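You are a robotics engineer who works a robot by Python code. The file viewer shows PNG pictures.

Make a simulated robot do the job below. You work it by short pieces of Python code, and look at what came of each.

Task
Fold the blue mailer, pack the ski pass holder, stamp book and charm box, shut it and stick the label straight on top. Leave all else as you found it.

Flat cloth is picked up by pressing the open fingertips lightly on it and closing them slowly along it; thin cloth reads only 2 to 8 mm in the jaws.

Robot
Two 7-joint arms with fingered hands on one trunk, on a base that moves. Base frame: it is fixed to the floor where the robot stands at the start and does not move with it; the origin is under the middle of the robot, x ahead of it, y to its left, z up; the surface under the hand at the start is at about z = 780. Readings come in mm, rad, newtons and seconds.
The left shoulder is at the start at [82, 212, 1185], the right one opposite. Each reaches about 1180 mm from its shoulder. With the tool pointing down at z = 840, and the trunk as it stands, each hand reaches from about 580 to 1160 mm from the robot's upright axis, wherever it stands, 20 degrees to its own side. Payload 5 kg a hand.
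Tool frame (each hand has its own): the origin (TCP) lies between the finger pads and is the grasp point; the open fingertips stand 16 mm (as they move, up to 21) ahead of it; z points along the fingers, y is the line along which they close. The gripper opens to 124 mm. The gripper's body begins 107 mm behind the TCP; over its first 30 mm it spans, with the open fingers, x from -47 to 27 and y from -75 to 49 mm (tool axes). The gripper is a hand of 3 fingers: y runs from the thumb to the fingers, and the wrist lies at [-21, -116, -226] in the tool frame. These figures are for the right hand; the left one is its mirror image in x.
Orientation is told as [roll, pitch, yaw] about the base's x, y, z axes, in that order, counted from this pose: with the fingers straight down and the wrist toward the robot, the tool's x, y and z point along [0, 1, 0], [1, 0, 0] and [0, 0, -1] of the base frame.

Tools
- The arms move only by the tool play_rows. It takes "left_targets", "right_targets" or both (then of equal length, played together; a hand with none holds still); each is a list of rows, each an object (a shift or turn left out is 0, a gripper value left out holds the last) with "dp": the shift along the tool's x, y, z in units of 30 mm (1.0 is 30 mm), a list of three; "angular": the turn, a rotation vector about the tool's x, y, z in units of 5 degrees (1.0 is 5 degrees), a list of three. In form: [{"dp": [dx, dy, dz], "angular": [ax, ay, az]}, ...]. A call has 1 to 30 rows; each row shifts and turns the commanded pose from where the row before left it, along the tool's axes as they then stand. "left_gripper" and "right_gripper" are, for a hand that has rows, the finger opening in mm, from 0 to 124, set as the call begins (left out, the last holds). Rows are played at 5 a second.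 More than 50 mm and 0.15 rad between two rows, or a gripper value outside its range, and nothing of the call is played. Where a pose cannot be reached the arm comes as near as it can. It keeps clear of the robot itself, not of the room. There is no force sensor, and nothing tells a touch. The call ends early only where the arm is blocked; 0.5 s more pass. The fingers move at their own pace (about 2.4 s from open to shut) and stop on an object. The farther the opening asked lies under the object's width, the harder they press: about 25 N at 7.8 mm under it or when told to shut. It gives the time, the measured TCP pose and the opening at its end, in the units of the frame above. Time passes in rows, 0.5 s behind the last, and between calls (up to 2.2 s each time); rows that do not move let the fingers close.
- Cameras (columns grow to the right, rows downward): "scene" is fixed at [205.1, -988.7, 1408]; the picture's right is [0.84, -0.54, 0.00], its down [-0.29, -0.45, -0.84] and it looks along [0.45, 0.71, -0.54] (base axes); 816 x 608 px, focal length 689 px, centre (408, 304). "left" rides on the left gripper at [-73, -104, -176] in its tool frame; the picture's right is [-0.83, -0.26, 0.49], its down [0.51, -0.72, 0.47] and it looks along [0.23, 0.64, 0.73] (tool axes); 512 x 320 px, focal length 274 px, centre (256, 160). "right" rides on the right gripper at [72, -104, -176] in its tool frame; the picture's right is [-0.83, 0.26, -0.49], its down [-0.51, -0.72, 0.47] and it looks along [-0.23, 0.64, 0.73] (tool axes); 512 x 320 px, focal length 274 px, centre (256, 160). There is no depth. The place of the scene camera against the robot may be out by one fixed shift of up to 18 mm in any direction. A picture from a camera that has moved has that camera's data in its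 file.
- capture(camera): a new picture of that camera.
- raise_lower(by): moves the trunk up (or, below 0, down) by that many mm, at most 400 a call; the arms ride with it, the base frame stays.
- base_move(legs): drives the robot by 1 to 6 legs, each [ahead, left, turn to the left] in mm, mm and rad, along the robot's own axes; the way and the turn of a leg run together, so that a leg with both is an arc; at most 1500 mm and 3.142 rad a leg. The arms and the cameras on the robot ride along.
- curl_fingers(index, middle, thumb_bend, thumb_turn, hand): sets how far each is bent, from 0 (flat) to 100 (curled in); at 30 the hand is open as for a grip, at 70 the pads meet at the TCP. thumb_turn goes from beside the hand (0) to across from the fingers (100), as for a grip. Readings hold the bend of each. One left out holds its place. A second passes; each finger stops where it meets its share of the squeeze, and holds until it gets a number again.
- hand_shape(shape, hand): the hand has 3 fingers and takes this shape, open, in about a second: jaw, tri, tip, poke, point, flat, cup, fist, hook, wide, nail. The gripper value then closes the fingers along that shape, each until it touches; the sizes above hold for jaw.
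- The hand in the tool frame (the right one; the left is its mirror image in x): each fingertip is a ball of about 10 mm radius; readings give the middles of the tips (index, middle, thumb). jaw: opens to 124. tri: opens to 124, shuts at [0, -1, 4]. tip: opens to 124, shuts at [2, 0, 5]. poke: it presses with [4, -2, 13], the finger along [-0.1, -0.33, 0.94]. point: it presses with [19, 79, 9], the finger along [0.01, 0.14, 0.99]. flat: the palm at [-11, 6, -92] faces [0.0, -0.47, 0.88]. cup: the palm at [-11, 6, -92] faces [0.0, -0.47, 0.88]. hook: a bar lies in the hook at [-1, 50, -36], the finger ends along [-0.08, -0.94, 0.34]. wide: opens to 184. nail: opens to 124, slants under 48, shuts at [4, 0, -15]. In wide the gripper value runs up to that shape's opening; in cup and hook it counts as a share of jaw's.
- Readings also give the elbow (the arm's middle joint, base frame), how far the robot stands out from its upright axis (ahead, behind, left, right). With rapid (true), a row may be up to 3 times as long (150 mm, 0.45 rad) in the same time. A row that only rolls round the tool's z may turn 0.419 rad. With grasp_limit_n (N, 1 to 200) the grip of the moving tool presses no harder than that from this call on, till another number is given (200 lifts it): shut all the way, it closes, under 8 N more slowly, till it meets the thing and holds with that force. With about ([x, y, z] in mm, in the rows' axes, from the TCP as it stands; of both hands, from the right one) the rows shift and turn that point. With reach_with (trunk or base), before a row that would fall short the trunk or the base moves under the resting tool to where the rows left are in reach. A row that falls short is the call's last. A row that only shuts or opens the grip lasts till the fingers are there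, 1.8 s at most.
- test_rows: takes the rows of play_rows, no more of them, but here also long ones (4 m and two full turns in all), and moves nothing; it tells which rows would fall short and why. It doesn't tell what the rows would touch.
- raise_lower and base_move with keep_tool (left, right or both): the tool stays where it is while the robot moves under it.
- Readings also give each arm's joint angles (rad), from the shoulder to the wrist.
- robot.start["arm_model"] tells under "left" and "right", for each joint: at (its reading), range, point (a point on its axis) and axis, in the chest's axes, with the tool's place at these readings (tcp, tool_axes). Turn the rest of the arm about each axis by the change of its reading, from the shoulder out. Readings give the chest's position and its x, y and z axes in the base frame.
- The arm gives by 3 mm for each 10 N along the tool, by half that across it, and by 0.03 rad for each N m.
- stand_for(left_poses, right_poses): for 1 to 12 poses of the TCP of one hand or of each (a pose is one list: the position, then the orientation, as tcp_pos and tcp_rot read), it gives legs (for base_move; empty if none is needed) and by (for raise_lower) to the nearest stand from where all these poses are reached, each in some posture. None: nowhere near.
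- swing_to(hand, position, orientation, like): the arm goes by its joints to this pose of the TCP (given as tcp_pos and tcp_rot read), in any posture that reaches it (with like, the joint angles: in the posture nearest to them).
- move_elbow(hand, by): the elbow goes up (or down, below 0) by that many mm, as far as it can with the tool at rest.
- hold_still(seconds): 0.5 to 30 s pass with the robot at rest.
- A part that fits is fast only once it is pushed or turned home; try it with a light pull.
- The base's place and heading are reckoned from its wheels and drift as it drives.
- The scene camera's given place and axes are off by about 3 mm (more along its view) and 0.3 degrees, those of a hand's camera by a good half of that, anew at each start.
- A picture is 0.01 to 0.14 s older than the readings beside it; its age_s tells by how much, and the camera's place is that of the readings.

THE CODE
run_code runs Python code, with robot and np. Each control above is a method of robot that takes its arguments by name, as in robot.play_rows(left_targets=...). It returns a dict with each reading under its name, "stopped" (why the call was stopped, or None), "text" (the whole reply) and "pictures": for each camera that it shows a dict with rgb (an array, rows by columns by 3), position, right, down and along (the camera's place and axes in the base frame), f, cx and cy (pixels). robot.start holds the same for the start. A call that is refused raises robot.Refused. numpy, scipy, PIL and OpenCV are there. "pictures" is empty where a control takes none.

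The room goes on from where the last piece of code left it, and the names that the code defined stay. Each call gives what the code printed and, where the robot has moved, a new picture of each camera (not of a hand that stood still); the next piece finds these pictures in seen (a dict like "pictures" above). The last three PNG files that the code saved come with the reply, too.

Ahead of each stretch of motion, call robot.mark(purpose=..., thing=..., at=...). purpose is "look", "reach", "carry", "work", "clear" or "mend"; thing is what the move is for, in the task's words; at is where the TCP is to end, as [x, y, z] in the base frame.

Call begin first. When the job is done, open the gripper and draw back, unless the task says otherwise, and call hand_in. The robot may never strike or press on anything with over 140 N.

Request:
begin()

```text
The code runs in /workdir/runs/start0.
time: 0.0
left_tcp_pos: [832.1, 161.1, 905.2]
left_tcp_rot: [0.0, 0.002, 0.001]
left_opening: 123.5
left_shape: jaw
left_bend: [30.0, 30.0, 30.0, 97.0]
left_fingertips: [[-8.5, 71.1, 3.5], [16.1, 70.7, 4.3], [-0.5, -71.9, 1.6]]
left_joint angles: [1.232, 0.257, -0.302, 1.773, 0.262, -1.735, 0.344]
left_elbow: [404.9, 324.0, 848.4]
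right_tcp_pos: [599.4, -429.3, 963.5]
right_tcp_rot: [0.0, -0.001, 0.0]
right_opening: 123.7
right_shape: jaw
right_bend: [30.0, 30.0, 30.0, 97.0]
right_fingertips: [[9.6, 71.2, 3.6], [-15.8, 71.9, 5.0], [0.1, -72.5, 2.3]]
right_joint angles: [0.365, 2.239, -0.223, 2.236, 1.103, -0.414, 1.21]
right_elbow: [167.7, -591.8, 1464.8]
trunk travel left (down, up): [-379.0, 184.0]
robot x, y, heading: [-0.6, -0.6, 0.001]
stands out: [928.0, 277.0, 403.0, 687.0]
chest position: [64.4, -0.3, 1194.9]
chest axes: [[0.8574, 0.0, -0.5147], [0.0, 1.0, 0.0], [0.5147, 0.0, 0.8574]]
at 0 s; pictures: scene, right, left
```

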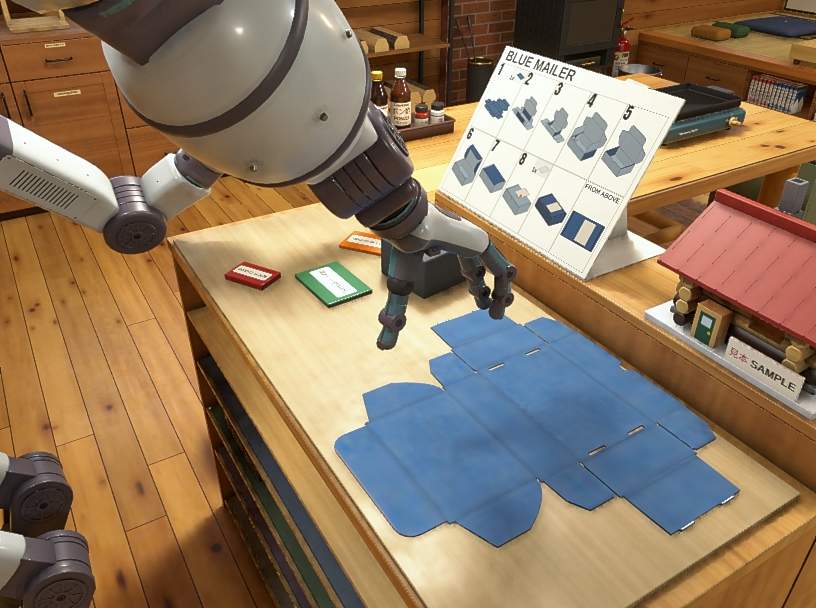

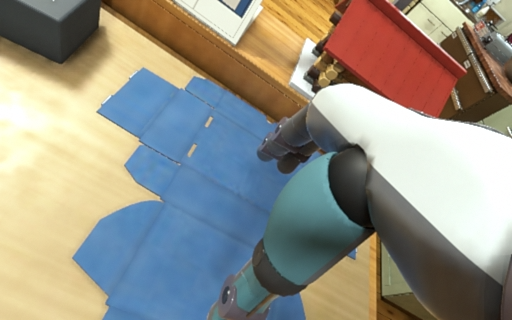

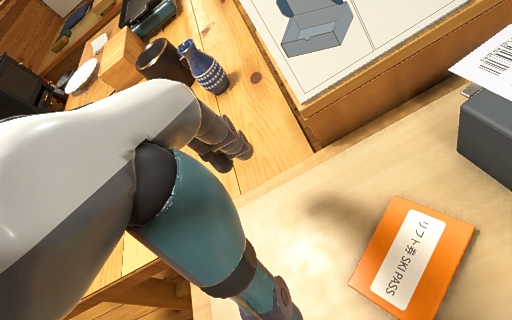

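```python
from PIL import Image
import cv2, os, json
print(robot.start.keys())
P=robot.start['pictures']
for k,v in P.items():
    print(k,{a:b for a,b in v.items() if a!='rgb'})
print(json.dumps(robot.start['arm_model'],default=lambda o:np.array(o).tolist()))
def crop(pic,x0,y0,x1,y1,s,name):
    im=Image.fromarray(pic['rgb']).crop((x0,y0,x1,y1)).resize((int((x1-x0)*s),int((y1-y0)*s)),Image.LANCZOS)
    im.save(name)
crop(P['scene'],420,30,700,290,4,'a.png')
crop(P['scene'],320,290,760,560,3,'b.png')
crop(P['scene'],200,200,480,330,4,'c.png')
```

```text
dict_keys(['stopped', 'text', 'time', 'left_tcp_pos', 'left_tcp_rot', 'left_opening', 'left_shape', 'left_bend', 'left_fingertips', 'left_joint angles', 'left_elbow', 'right_tcp_pos', 'right_tcp_rot', 'right_opening', 'right_shape', 'right_bend', 'right_fingertips', 'right_joint angles', 'right_elbow', 'trunk travel left (down, up)', 'robot x, y, heading', 'stands out', 'chest position', 'chest axes', 'pictures', 'arm_model'])
scene {'position': array([ 205.1, -988.7, 1408. ]), 'right': array([ 0.8446, -0.5355,  0.    ]), 'down': array([-0.2867, -0.4522, -0.8446]), 'along': array([ 0.4522,  0.7133, -0.5354]), 'f': 689.2, 'cx': 408.0, 'cy': 304.0, 'age_s': 0.075}
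right {'position': array([ 495.4, -358.4, 1140.9]), 'right': array([ 0.2619, -0.83  ,  0.4926]), 'down': array([-0.7197, -0.508 , -0.4733]), 'along': array([ 0.643 , -0.2305, -0.7303]), 'f': 274.5, 'cx': 256.0, 'cy': 160.0, 'age_s': 0.017}
left {'position': array([ 727.6,   87.7, 1080.5]), 'right': array([-0.2634, -0.8298, -0.4919]), 'down': array([-0.7216,  0.5079, -0.4704]), 'along': array([ 0.6402,  0.231 , -0.7326]), 'f': 274.5, 'cx': 256.0, 'cy': 160.0, 'age_s': 0.049}
{"left": {"at": [1.23273, 0.25639, -0.30264, 1.77256, 0.26215, -1.73451, 0.3447], "range": [[-1.15192, 2.96706], [-0.40143, 2.56563], [-2.56563, 2.56563], [0.03491, 2.51327], [-2.86234, 2.86234], [-2.00713, 2.00713], [-3.00197, 3.00197]], "point": [[20.0, 127.9, 0.0], [20.0, 211.7, 0.0], [151.0, 248.1, -46.1], [470.5, 322.7, -122.1], [533.3, 282.5, 3.2], [592.5, 182.4, 280.1], [643.5, 182.4, 259.4]], "axis": [[0.0, -1.0, 0.0], [0.3317, 0.0, 0.9434], [-0.9125, -0.2537, 0.3208], [0.1295, -0.9233, -0.3615], [-0.1973, 0.3333, -0.9219], [-0.1267, -0.9412, -0.3132], [-0.9269, -0.0001, 0.3752]], "slides": [false, false, false, false, false, false, false], "tcp": [807.8, 161.0, 146.3], "tool_axes": [[-0.0001, 1.0, 0.0], [0.8575, 0.0001, 0.5145], [0.5145, 0.0, -0.8575]]}, "right": {"at": [0.36477, 2.23908, -0.22323, 2.23577, 1.10252, -0.41399, 1.20899], "range": [[-1.15192, 2.96706], [-0.40143, 2.56563], [-2.56563, 2.56563], [0.03491, 2.51327], [-2.86234, 2.86234], [-2.00713, 2.00713], [-3.00197, 3.00197]], "point": [[20.0, -128.0, 0.0], [20.0, -211.7, 0.0], [-11.7, -324.4, 83.1], [-50.8, -592.1, 283.6], [91.9, -564.2, 274.2], [362.8, -451.2, 210.8], [413.8, -451.2, 190.2]], "axis": [[0.0, -1.0, 0.0], [-0.9342, 0.0, -0.3568], [-0.2211, -0.7849, 0.5789], [-0.0663, 0.6043, 0.794], [0.9021, 0.3764, -0.2111], [0.3506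, -0.3539, 0.8671], [0.9271, 0.0001, -0.3748]], "slides": [false, false, false, false, false, false, false], "tcp": [578.2, -429.8, 77.1], "tool_axes": [[-0.0001, 1.0, -0.0001], [0.8573, 0.0002, 0.5148], [0.5148, 0.0, -0.8573]]}}
at 0 s; pictures: a.png, b.png, c.png
```

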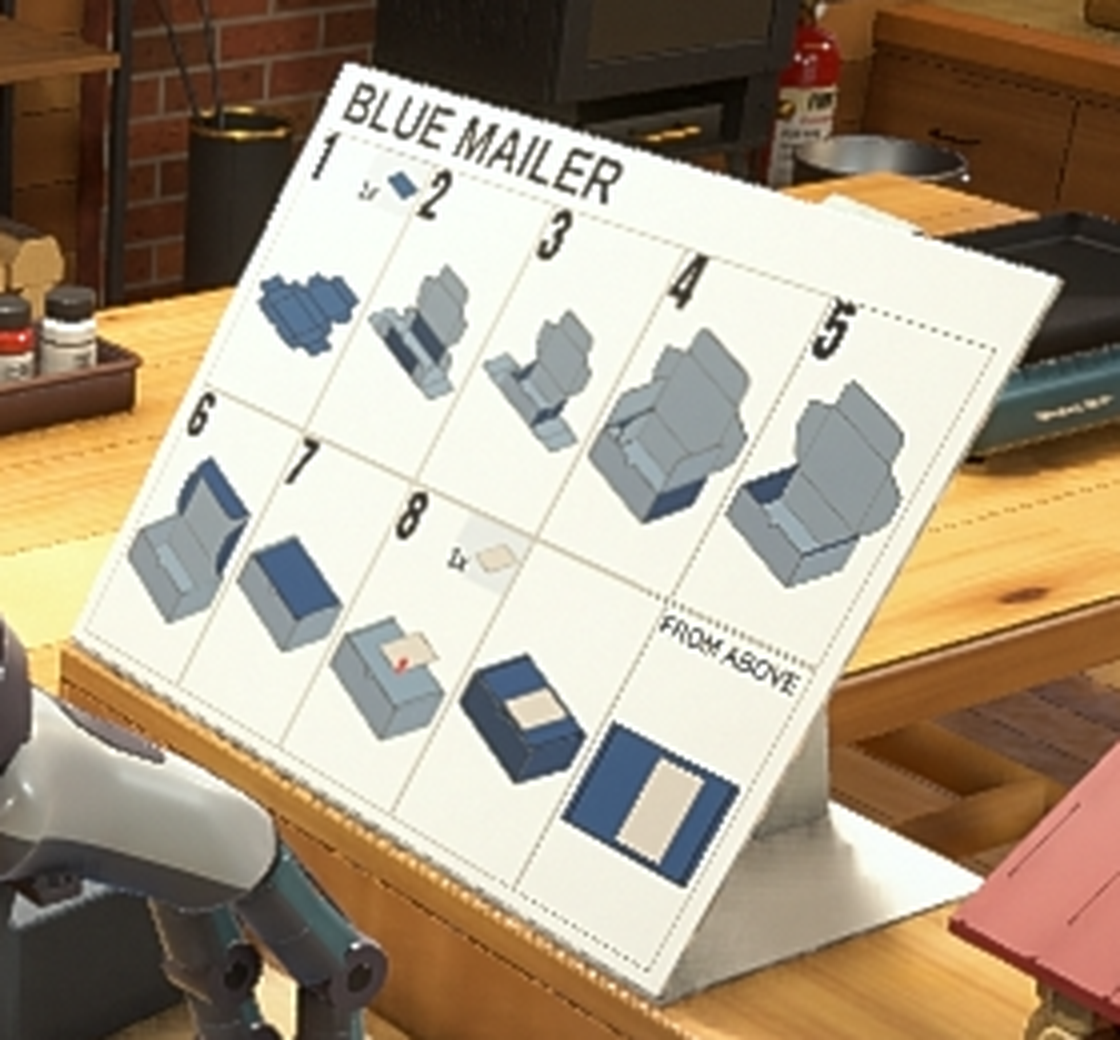

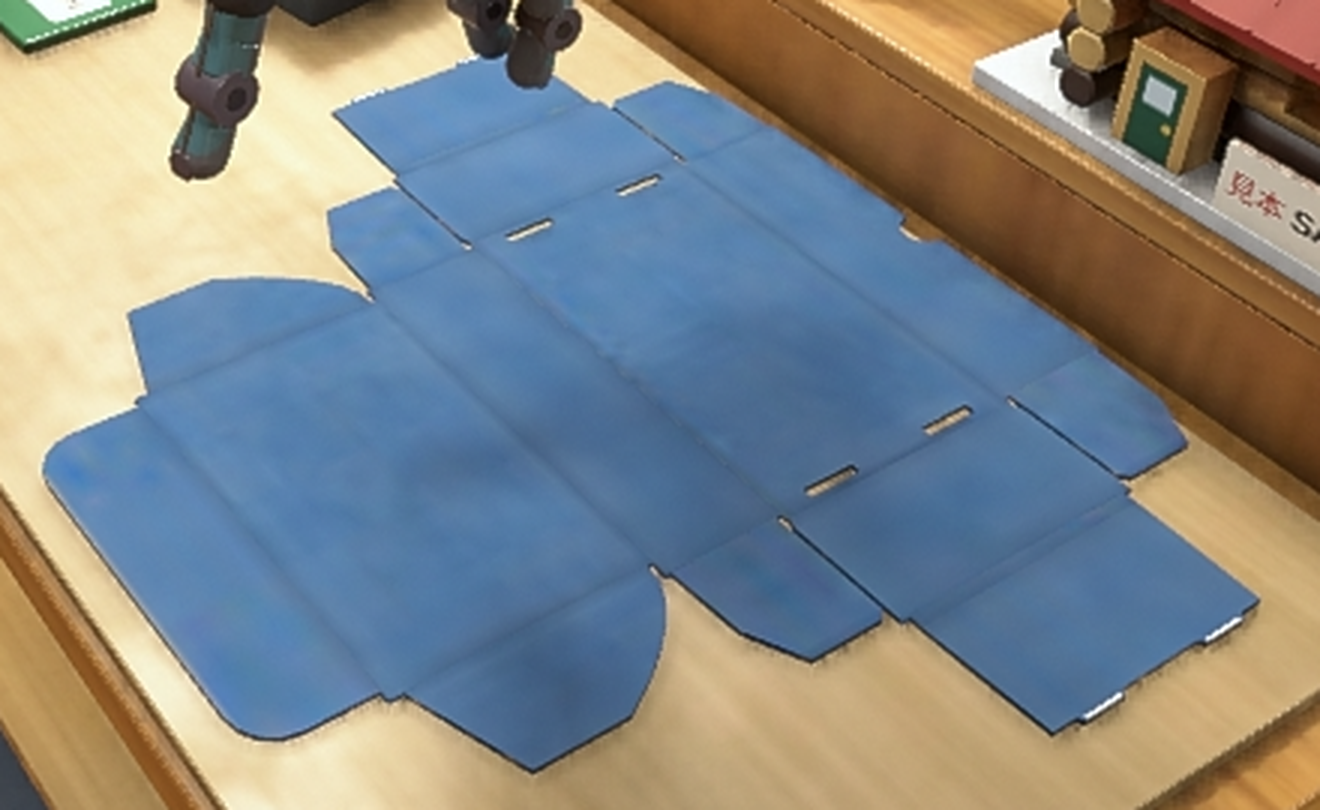

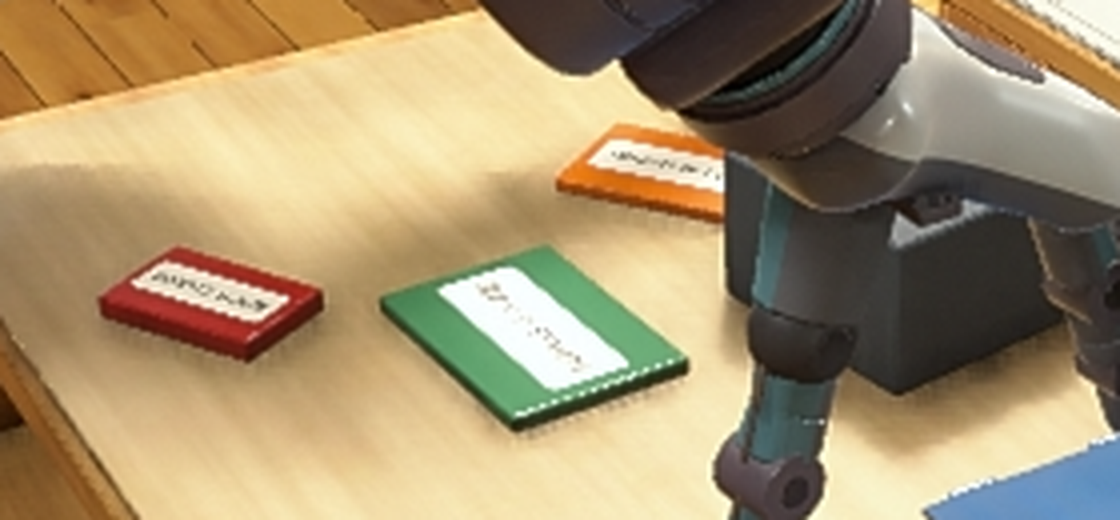

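```python
def ray(pic,u,v):
    d=np.array(pic['along'])+np.array(pic['right'])*(u-pic['cx'])/pic['f']+np.array(pic['down'])*(v-pic['cy'])/pic['f']
    return np.array(pic['position']),d/np.linalg.norm(d)
def onz(pic,u,v,z):
    o,d=ray(pic,u,v); return o+d*(z-o[2])/d[2]
def proj(pic,p):
    p=np.asarray(p,float)-np.array(pic['position'])
    z=p@np.array(pic['along'])
    return np.stack([pic['cx']+pic['f']*(p@np.array(pic['right']))/z, pic['cy']+pic['f']*(p@np.array(pic['down']))/z],-1)
def tri(obs):
    A=np.zeros((3,3));b=np.zeros(3)
    for pic,u,v in obs:
        o,d=ray(pic,u,v);M=np.eye(3)-np.outer(d,d);A+=M;b+=M@o
    p=np.linalg.solve(A,b)
    return p,[np.round(proj(pic,p)-[u,v],1) for pic,u,v in obs]
def top(pic,z,x0,x1,y0,y1,s,name=None,grid=50):
    # image up = +x, left = +y
    H=int((x1-x0)*s);W=int((y1-y0)*s)
    xs=x1-(np.arange(H)+.5)/s; ys=y1-(np.arange(W)+.5)/s
    X,Y=np.meshgrid(xs,ys,indexing='ij')
    pts=np.stack([X,Y,np.full_like(X,z)],-1)
    uv=proj(pic,pts).astype(np.float32)
    im=cv2.remap(pic['rgb'],uv[...,0]-.5,uv[...,1]-.5,cv2.INTER_CUBIC)
    im[((pts-pic['position'])@np.array(pic['along']))<1]=0
    if grid:
        o=im.copy()
        for x in range(int(np.ceil(x0/grid))*grid,int(x1)+1,grid):
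            r=int((x1-x)*s);cv2.line(o,(0,r),(W,r),(255,0,0),1);cv2.putText(im,str(x),(2,r-2),0,.45,(0,0,0),1)
        for y in range(int(np.ceil(y0/grid))*grid,int(y1)+1,grid):
            c=int((y1-y)*s);cv2.line(o,(c,0),(c,H),(255,0,0),1);cv2.putText(im,str(y),(c+2,12),0,.45,(0,0,0),1)
        im=(im*.75+o*.25).astype(np.uint8)
    if name: Image.fromarray(im).save(name)
    return im
top(P['scene'],780,420,1020,-720,400,1.3,'a.png')
top(P['right'],780,420,1020,-720,100,1.6,'b.png')
top(P['left'],780,600,1100,-200,400,1.6,'c.png')
```

```text
at 0 s; pictures: a.png, b.png, c.png
```

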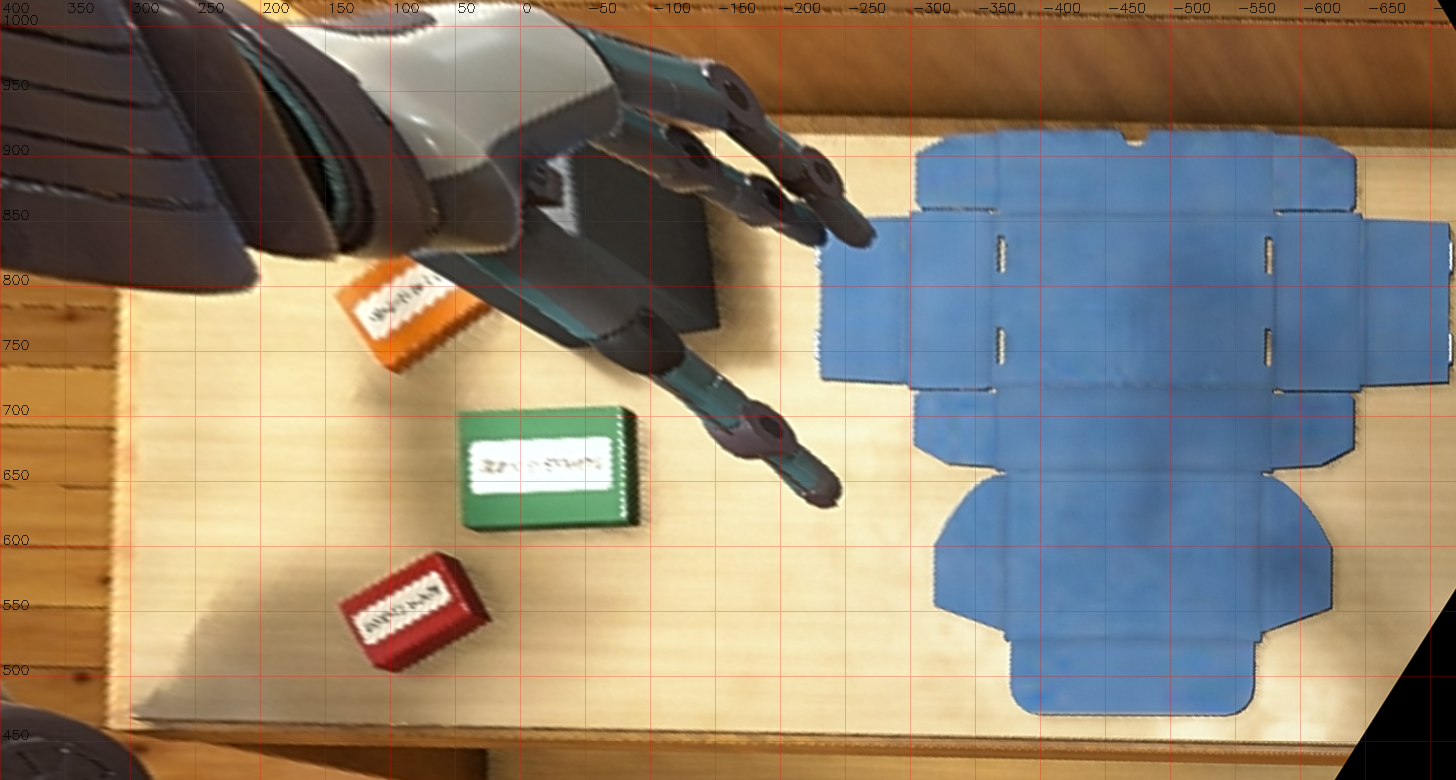

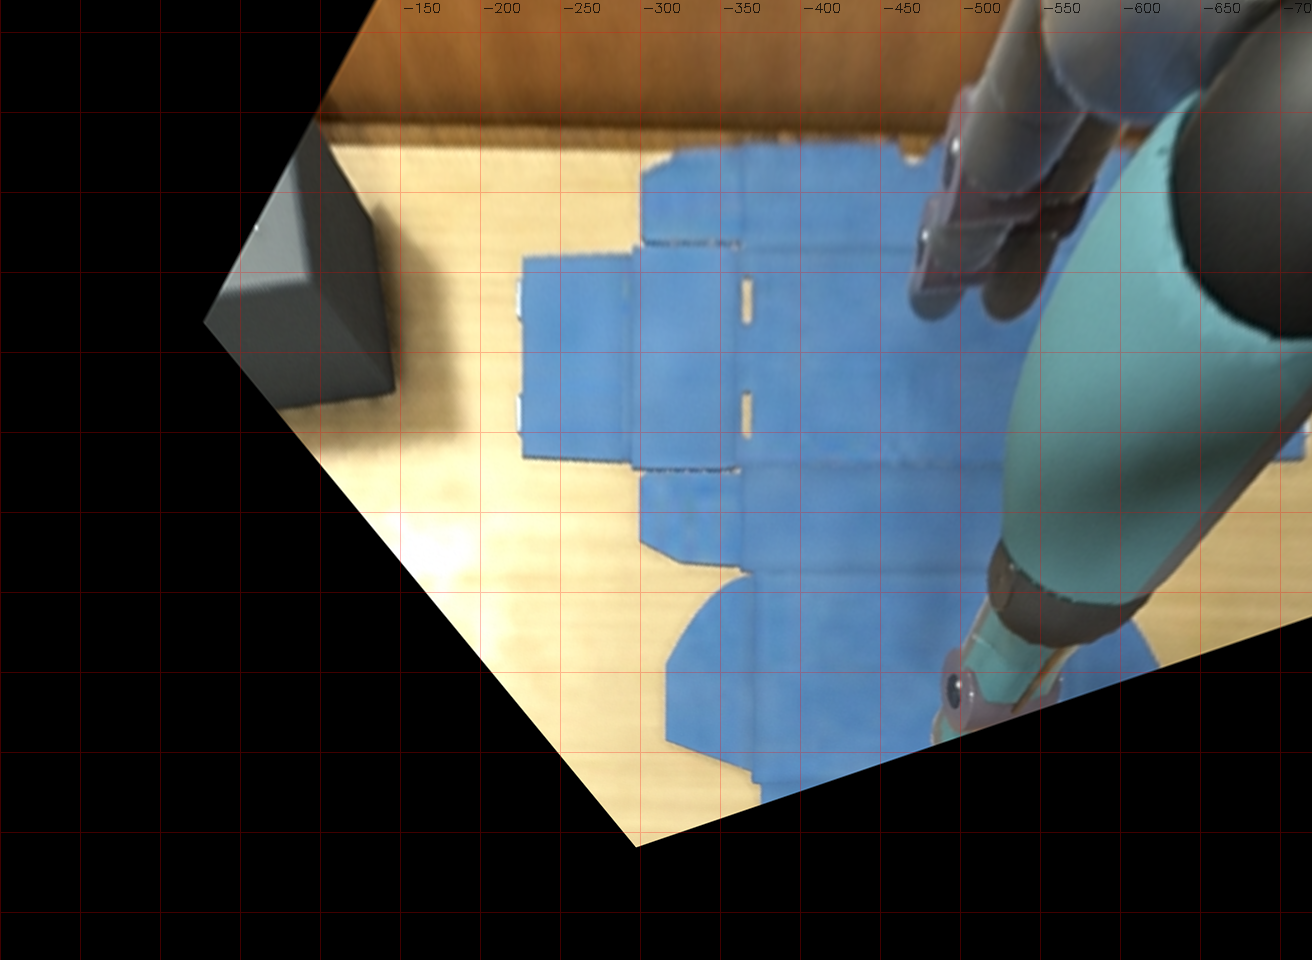

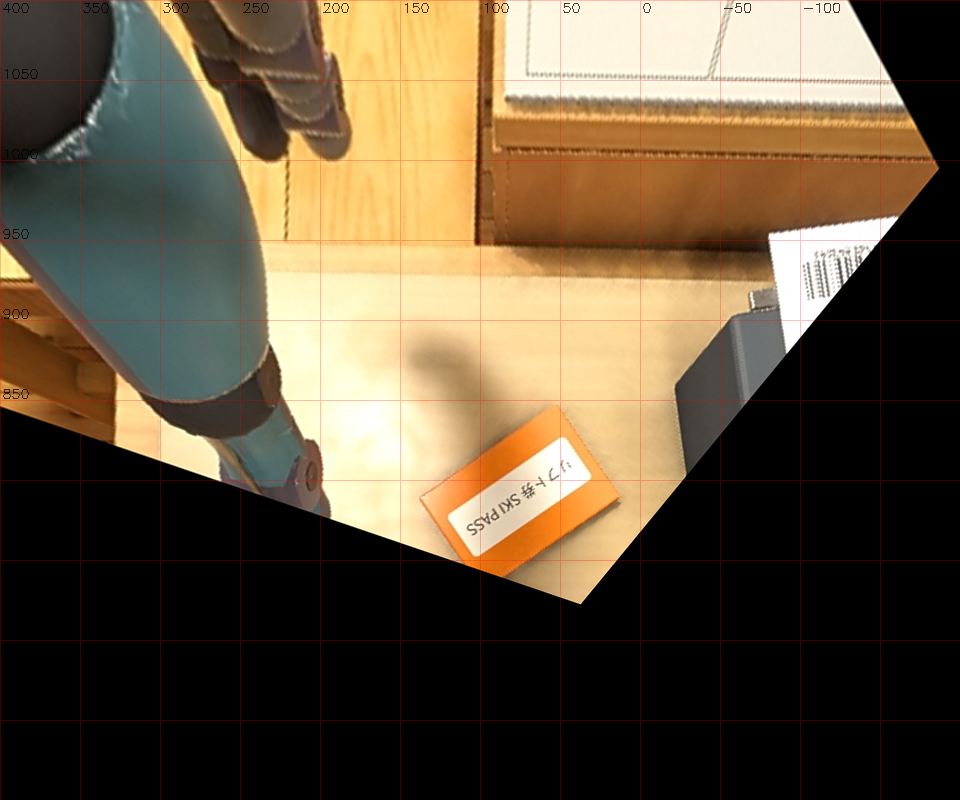

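```python
def plane(pic,o,ex,ey,a0,a1,b0,b1,s,name=None,grid=20):
    # image right = ex (a), image up = ey (b)
    W=int((a1-a0)*s);H=int((b1-b0)*s)
    A,B=np.meshgrid(a0+(np.arange(W)+.5)/s,b1-(np.arange(H)+.5)/s)
    pts=np.array(o)+A[...,None]*np.array(ex)+B[...,None]*np.array(ey)
    uv=proj(pic,pts).astype(np.float32)
    im=cv2.remap(pic['rgb'],uv[...,0]-.5,uv[...,1]-.5,cv2.INTER_CUBIC)
    if grid:
        g=im.copy()
        for a in range(int(np.ceil(a0/grid))*grid,int(a1)+1,grid):
            c=int((a-a0)*s);cv2.line(g,(c,0),(c,H),(255,0,0),1);cv2.putText(im,str(a),(c+2,12),0,.4,(0,0,255),1)
        for b in range(int(np.ceil(b0/grid))*grid,int(b1)+1,grid):
            r=int((b1-b)*s);cv2.line(g,(0,r),(W,r),(255,0,0),1);cv2.putText(im,str(b),(2,r-2),0,.4,(0,0,255),1)
        im=(im*.75+g*.25).astype(np.uint8)
    if name: Image.fromarray(im).save(name)
    return im
caps=[robot.capture(camera='scene')['pictures']['scene'] for i in range(6)]
avg=dict(caps[0]);avg['rgb']=np.mean([c['rgb'] for c in caps],0).astype(np.uint8)
S0=avg
plane(S0,[599.4,-429.3,963.5],[1,0,0],[0,0,1],-260,120,-40,340,3,'a.png')
src=np.float32([[506,46],[686,99],[585,280],[438,190]])
M=cv2.getPerspectiveTransform(src,np.float32([[0,0],[1400,0],[1400,990],[0,990]]))
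Image.fromarray(cv2.warpPerspective(S0['rgb'],M,(1400,990),flags=cv2.INTER_CUBIC)).save('b.png')
crop(S0,616,380,816,608,5,'c.png')
```

```text
at 0 s; pictures: a.png, b.png, c.png
```

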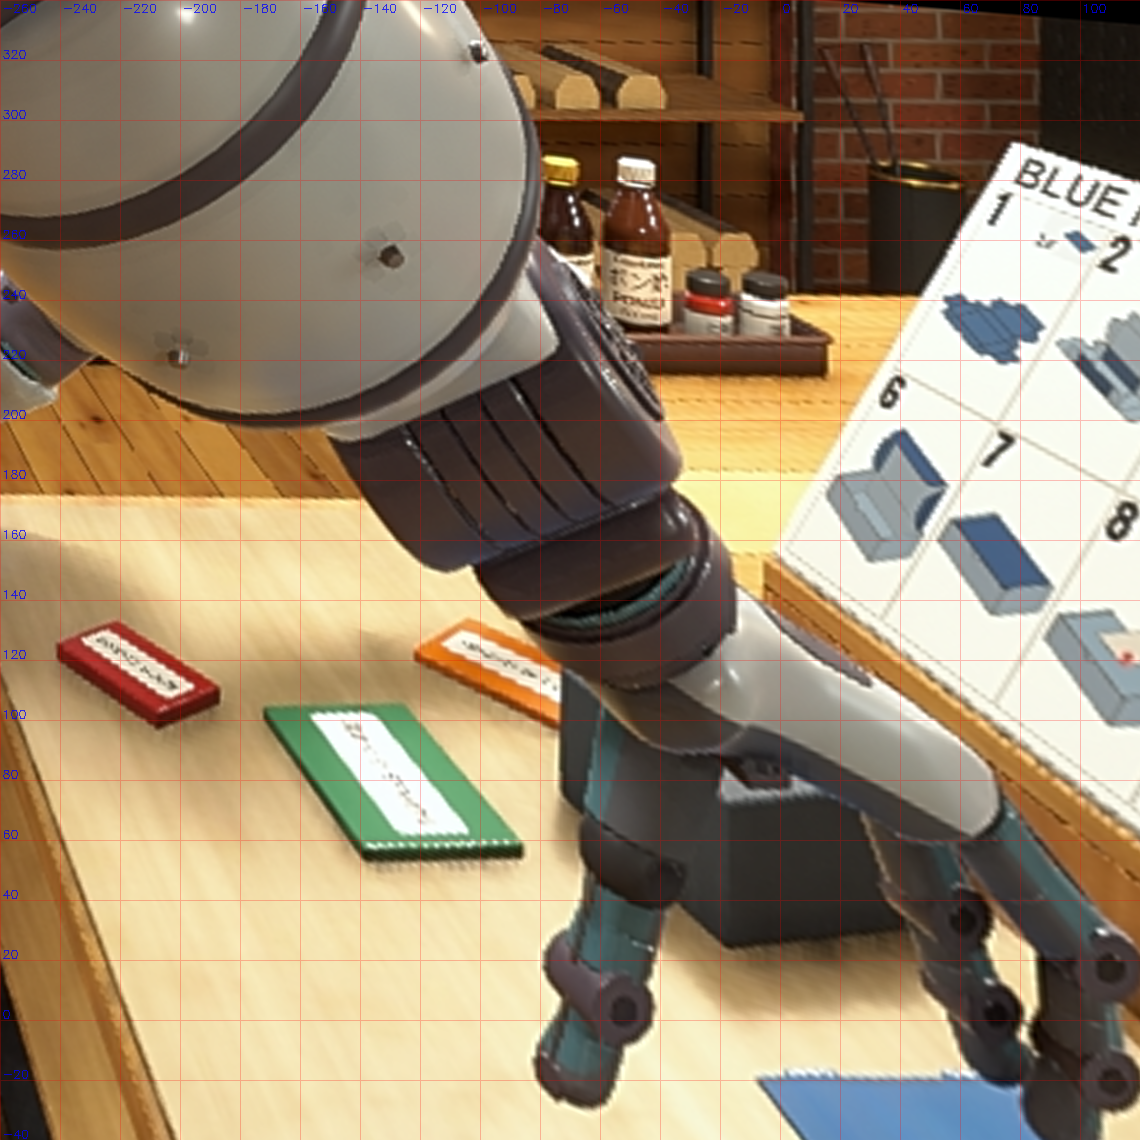

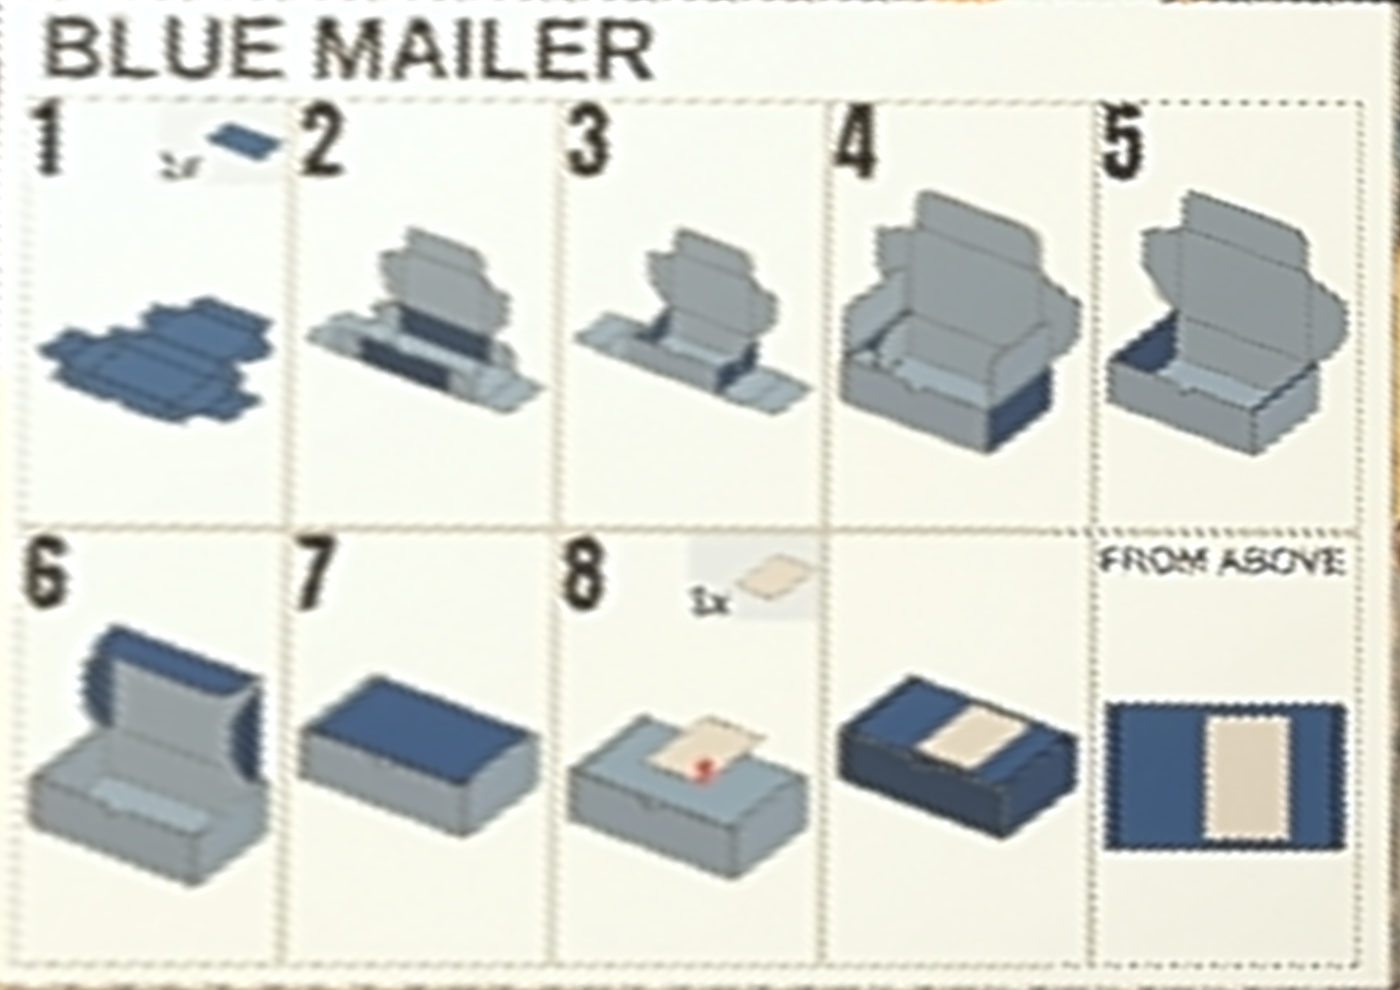

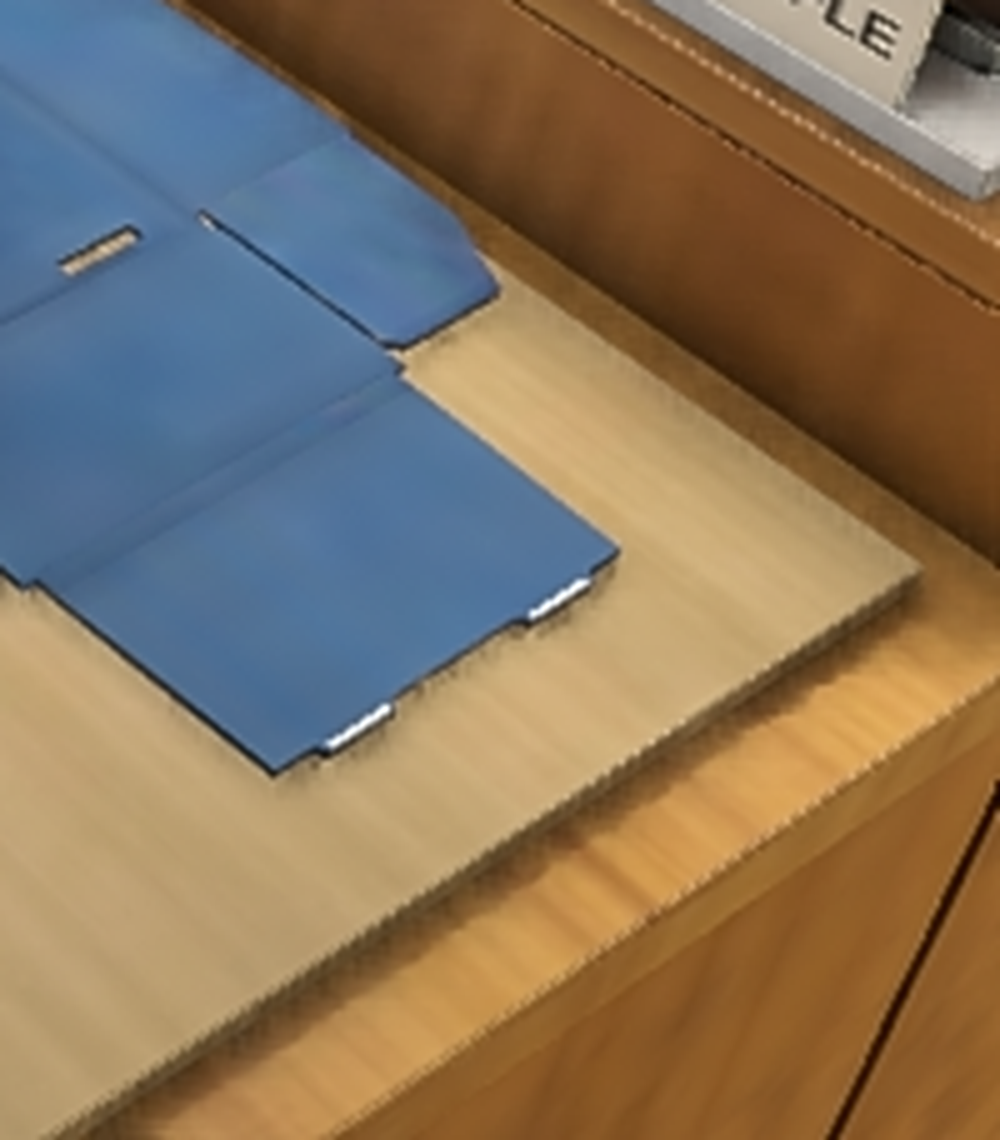

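```python
def avgcap(cam,n=6):
    cs=[robot.capture(camera=cam)['pictures'][cam] for i in range(n)]
    a=dict(cs[0]);a['rgb']=np.mean([c['rgb'] for c in cs],0).round().astype(np.uint8);return a
R0=avgcap('right');L0=avgcap('left')
def cropim(pic,x0,y0,x1,y1,s,g=1.0):
    a=(255*(pic['rgb']/255.)**g).astype(np.uint8)
    return Image.fromarray(a).crop((x0,y0,x1,y1)).resize((int((x1-x0)*s),int((y1-y0)*s)),Image.BICUBIC)
def sheet(ims,name,cols=None):
    cols=cols or len(ims);rows=(len(ims)+cols-1)//cols
    w=max(i.width for i in ims);h=max(i.height for i in ims)
    o=Image.new('RGB',(w*cols,h*rows))
    for k,i in enumerate(ims):o.paste(i,((k%cols)*w,(k//cols)*h))
    o.save(name)
sheet([cropim(L0,185,105,265,185,8,.6),cropim(R0,247,105,327,185,8,.6),cropim(S0,360,290,424,354,10,.6),cropim(S0,462,262,526,326,10,.6)],'a.png',2)
crop(R0,60,50,280,320,5,'b.png')
```

```text
at 0 s; pictures: a.png, b.png
```

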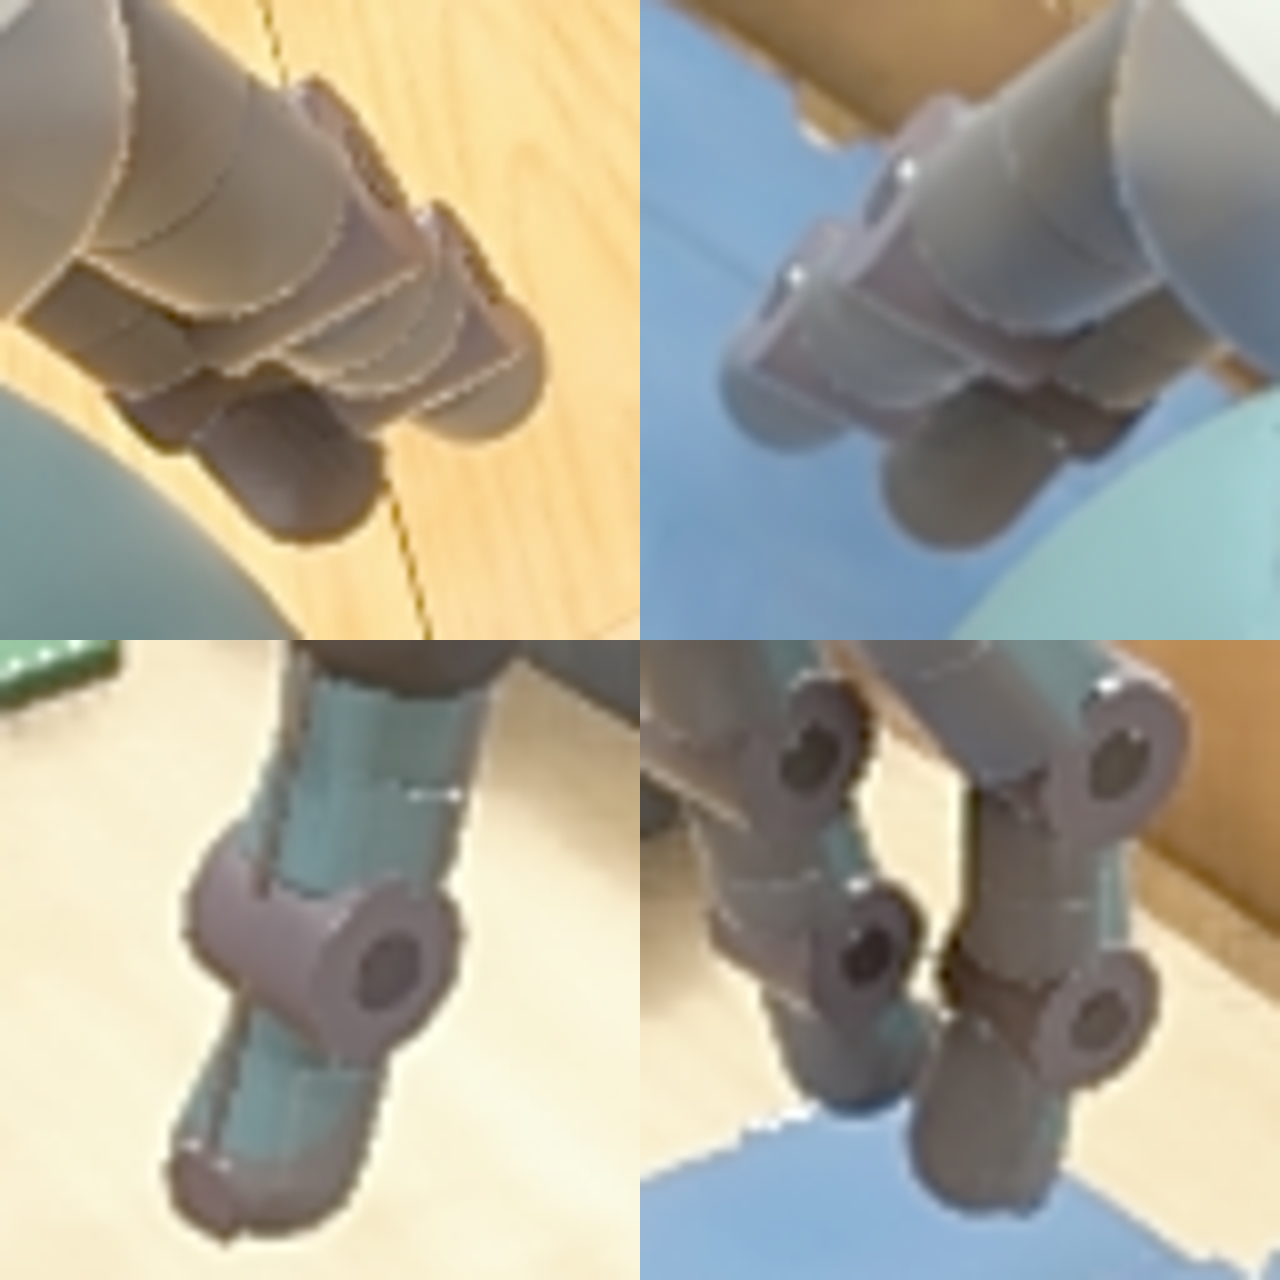

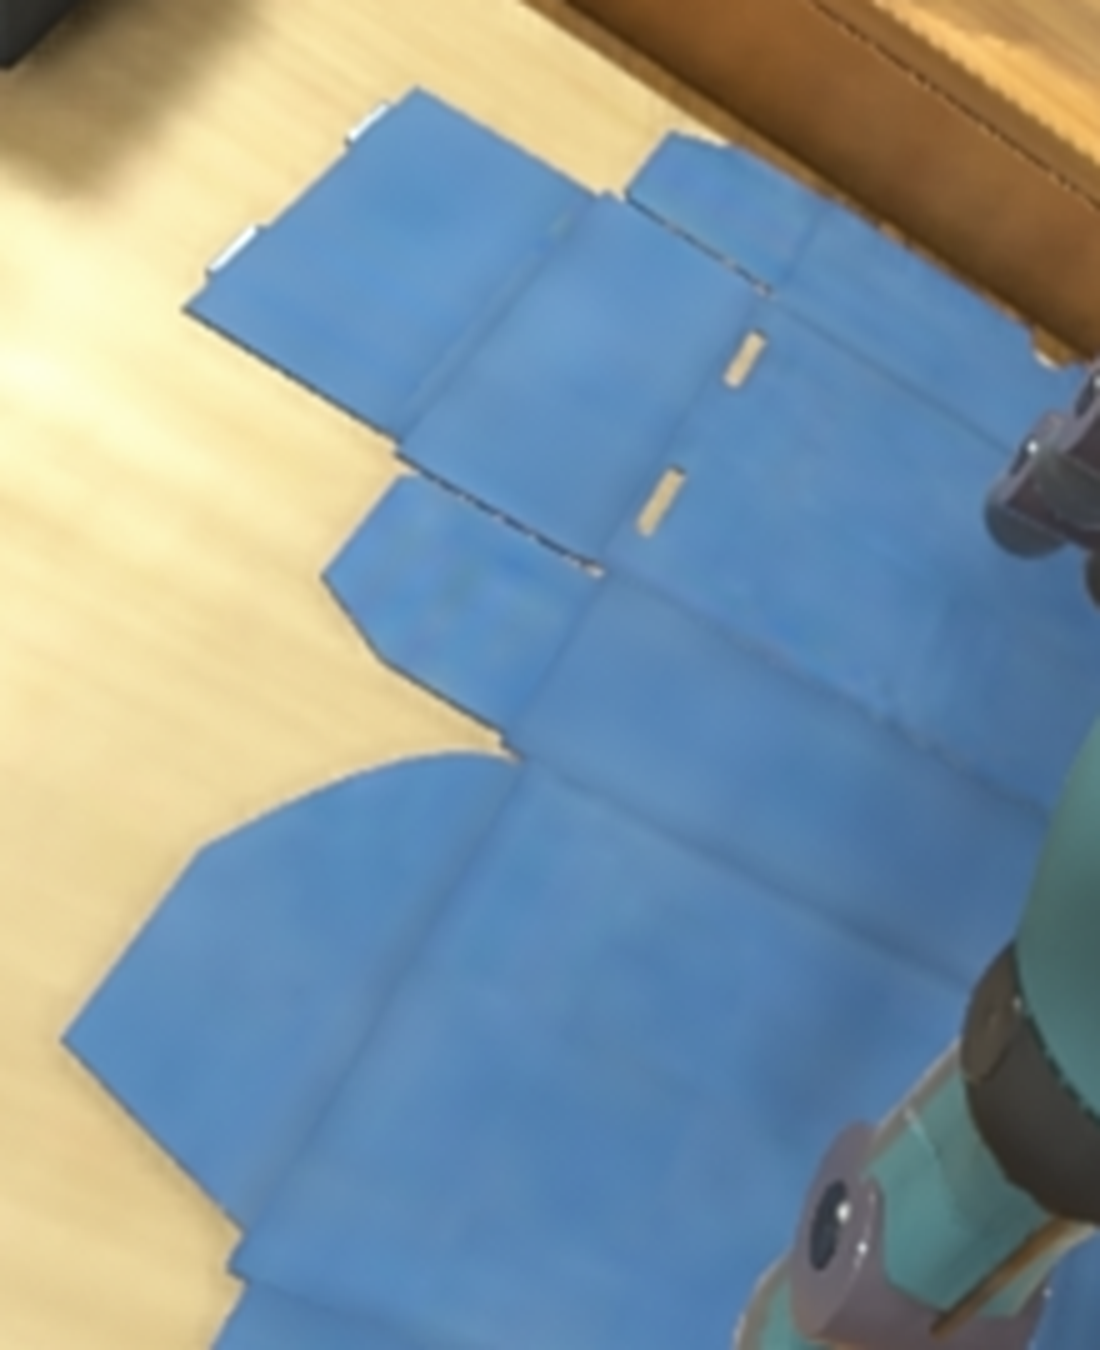

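```python
from scipy.spatial.transform import Rotation as Rot, Slerp
from scipy.optimize import least_squares
np.set_printoptions(precision=1,suppress=True,linewidth=160)
RB=np.array([[0,1,0],[1,0,0],[0,0,-1.]]).T
def RPY(r,p,y,deg=True): return Rot.from_euler('xyz',[r,p,y],degrees=deg).as_matrix()@RB
def toRPY(R,deg=True): return Rot.from_matrix(R@RB.T).as_euler('xyz',degrees=deg)
def rotv(axis,deg): 
    a=np.array(axis,float);return Rot.from_rotvec(a/np.linalg.norm(a)*np.radians(deg)).as_matrix()
last=robot.start
def meas(h,r=None):
    r=r or last
    return np.array(r[h+'_tcp_pos'],float),RPY(*r[h+'_tcp_rot'],deg=False)
def height(pic,ub,vb,ut,vt,z0=780):
    b=onz(pic,ub,vb,z0);zs=np.arange(z0,z0+400,.5)
    uv=proj(pic,np.c_[np.full_like(zs,b[0]),np.full_like(zs,b[1]),zs]);k=np.argmin(np.linalg.norm(uv-[ut,vt],axis=1));return b,zs[k],uv[k]
print('printer',height(R0,63,63,69,35),height(L0,457,148,460,105))
AM=robot.start['arm_model']
def fk(h,q,r=None):
    r=r or last
    m=AM[h];R=np.eye(3);t=np.zeros(3);pts=[];ax=[]
    for i in range(7):
        a=np.array(m['axis'][i]);a/=np.linalg.norm(a);p=np.array(m['point'][i])
        pts.append(R@p+t);ax.append(R@a)
        Ri=Rot.from_rotvec(a*(q[i]-m['at'][i])).as_matrix()
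        t=R@(p-Ri@p)+t;R=R@Ri
    C=np.array(r['chest axes']).T;c=np.array(r['chest position'])
    return C@(R@np.array(m['tcp'])+t)+c,C@R@np.array(m['tool_axes']).T,np.array(pts)@C.T+c,np.array(ax)@C.T
for h in ('left','right'):
    p,R,pts,ax=fk(h,last[h+'_joint angles']);print(h,p,toRPY(R));print(pts)
def ik(h,p,R,q0,r=None,w=0.3):
    rg=np.array(AM[h]['range'])
    def f(q):
        pp,RR,_,_=fk(h,q,r)
        return np.r_[pp-p,200*Rot.from_matrix(RR@R.T).as_rotvec(),w*(q-q0)]
    s=least_squares(f,np.clip(q0,rg[:,0]+.051,rg[:,1]-.051),bounds=(rg[:,0]+.05,rg[:,1]-.05))
    return s.x,np.linalg.norm(s.fun[:6])
sheet([cropim(R0,0,0,160,100,6),cropim(L0,352,10,512,200,4)],'a.png')
```

```text
printer (array([ 778.4, -147. ,  780. ]), np.float64(830.0), array([62.2, 35.1])) (array([861.8, -24.1, 780. ]), np.float64(851.0), array([460.8, 105.1]))
left [832.  161.4 904.3] [0. 0. 0.]
[[  81.5  127.6 1184.6]
 [  81.5  211.4 1184.6]
 [ 170.   247.9 1077.6]
 [ 404.7  322.7  847.9]
 [ 523.1  282.6  923. ]
 [ 716.4  182.6 1129.9]
 [ 749.5  182.7 1085.8]]
right [ 599.8 -429.8  963.5] [ 0.1 -0.  -0. ]
[[  81.5 -128.3 1184.6]
 [  81.5 -212.  1184.6]
 [  97.1 -324.7 1272.2]
 [ 166.7 -592.4 1464.2]
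 [ 284.3 -564.5 1382.7]
 [ 483.9 -451.4 1189. ]
 [ 517.1 -451.4 1145.1]]
at 0 s; pictures: a.png
```

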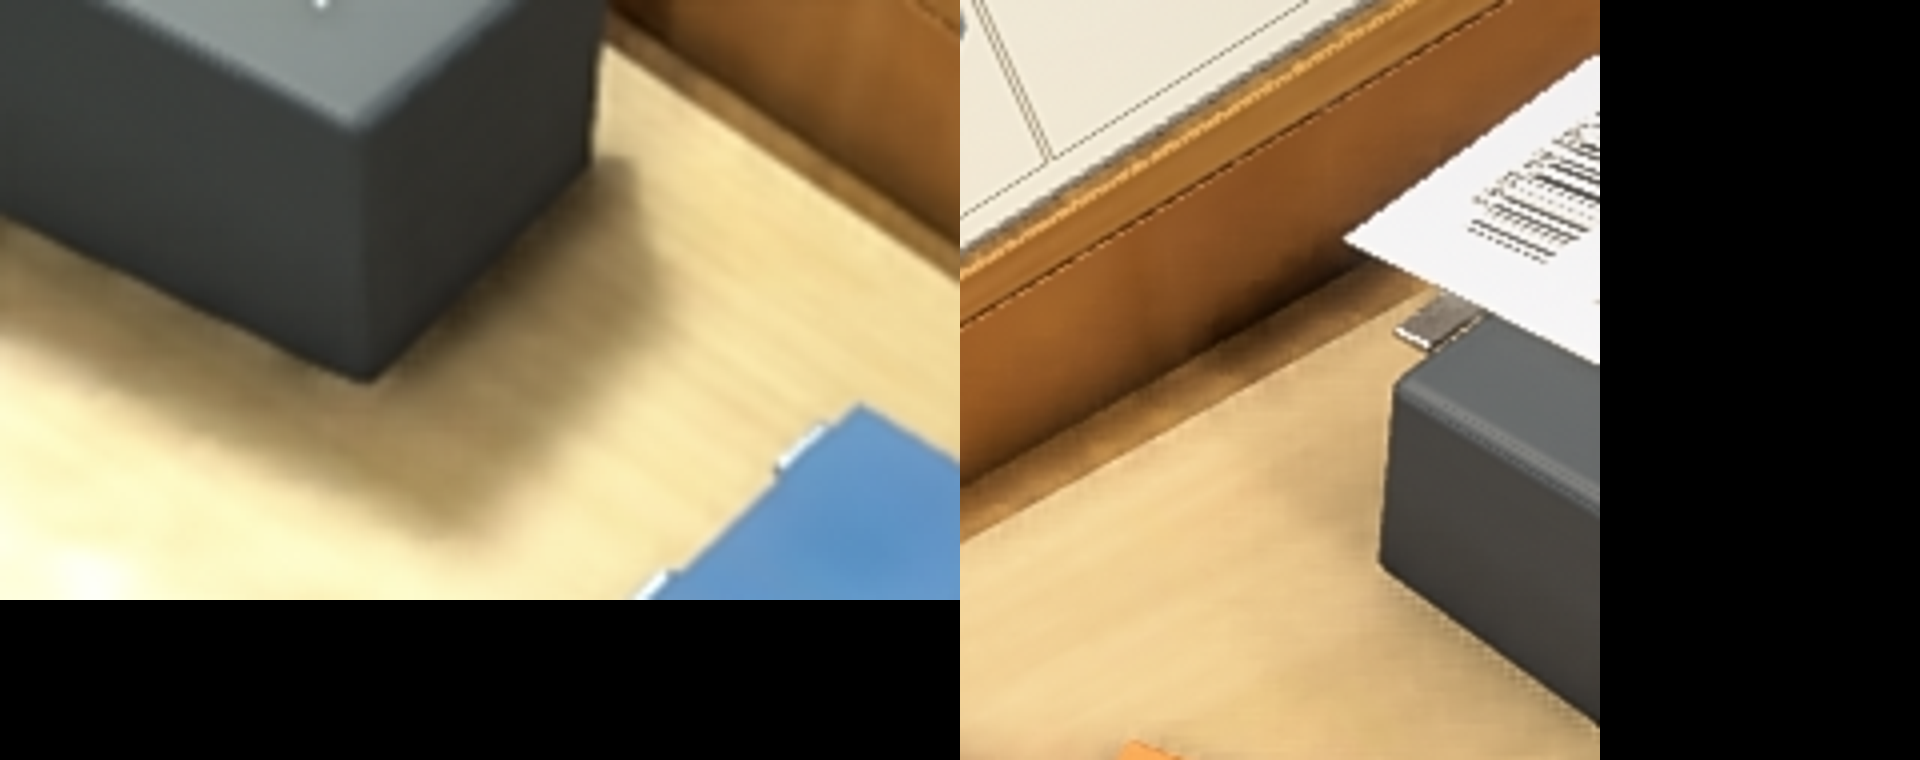

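```python
def stand(dx,dy,dz=0):
    r=dict(robot.start);r['chest position']=np.array(robot.start['chest position'])+[dx,dy,dz];return r
st=stand(-150,-450)
np.set_printoptions(precision=2)
qL=np.array([0.365,2.239,-0.223,2.236,1.103,-0.414,1.21])
for h,sg in (('left',-1),('right',1)):
    q=qL.copy()
    for k,yaw in enumerate(np.arange(120,-121,-30)):
        x=np.interp(yaw,[-90,90],[560,700])
        q,e=ik(h,np.array([x,-450,795]),RPY(0,0,sg*yaw),q,st)
        print(h,sg*yaw,q,round(e,1),fk(h,q,st)[2][3].round())
np.set_printoptions(precision=1)
```

```text
left -120 [-1.1   2.52  1.35  1.44 -0.91  0.84  1.58] 95.5 [ 338.   13. 1147.]
left -90 [-1.1   2.52  1.33  1.46 -1.04  0.64  2.11] 61.9 [ 338.   13. 1147.]
left -60 [-1.1   2.52  1.32  1.55 -1.5   0.55  2.95] 27.2 [ 338.   14. 1146.]
left -30 [-0.94  2.52  1.    1.57 -1.03  0.25  2.95] 84.8 [ 337.   17. 1202.]
left 0 [-1.1   2.52  1.31  1.86  0.73 -1.05  1.53] 33.5 [ 338.   14. 1146.]
left 30 [-1.1   2.52  1.32  1.93  0.77 -1.3   1.99] 63.2 [ 338.   14. 1146.]
left 60 [-1.1   2.52  1.35  1.95  0.96 -1.47  2.41] 92.8 [ 338.   13. 1147.]
left 90 [-1.1   2.52  1.38  1.93  1.23 -1.56  2.85] 113.5 [ 338.   13. 1149.]
left 120 [-1.1   2.52  1.41  1.75  1.58 -1.54  2.95] 137.2 [ 339.   13. 1149.]
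right 120 [-1.1   2.52  1.35  1.44 -0.91  0.84  1.58] 95.9 [ 338. -914. 1147.]
right 90 [-1.1   2.52  1.33  1.46 -1.04  0.63  2.11] 62.3 [ 338. -914. 1147.]
right 60 [-1.1   2.52  1.32  1.55 -1.5   0.54  2.95] 27.7 [ 338. -914. 1146.]
right 30 [-0.94  2.52  1.    1.57 -1.03  0.25  2.95] 85.0 [ 337. -918. 1201.]
right 0 [-1.1   2.52  1.31  1.86  0.73 -1.05  1.53] 34.0 [ 338. -914. 1146.]
right -30 [-1.1   2.52  1.32  1.93  0.77 -1.3   1.99] 63.7 [ 338. -914. 1146.]
right -60 [-1.1   2.52  1.35  1.95  0.96 -1.47  2.41] 93.2 [ 338. -914. 1147.]
right -90 [-1.1   2.52  1.38  1.93  1.23 -1.56  2.85] 113.9 [ 338. -914. 1149.]
right -120 [-1.1   2.52  1.41  1.75  1.58 -1.54  2.95] 137.6 [ 339. -914. 1149.]
at 0 s; pictures: none, as the robot has not moved
```

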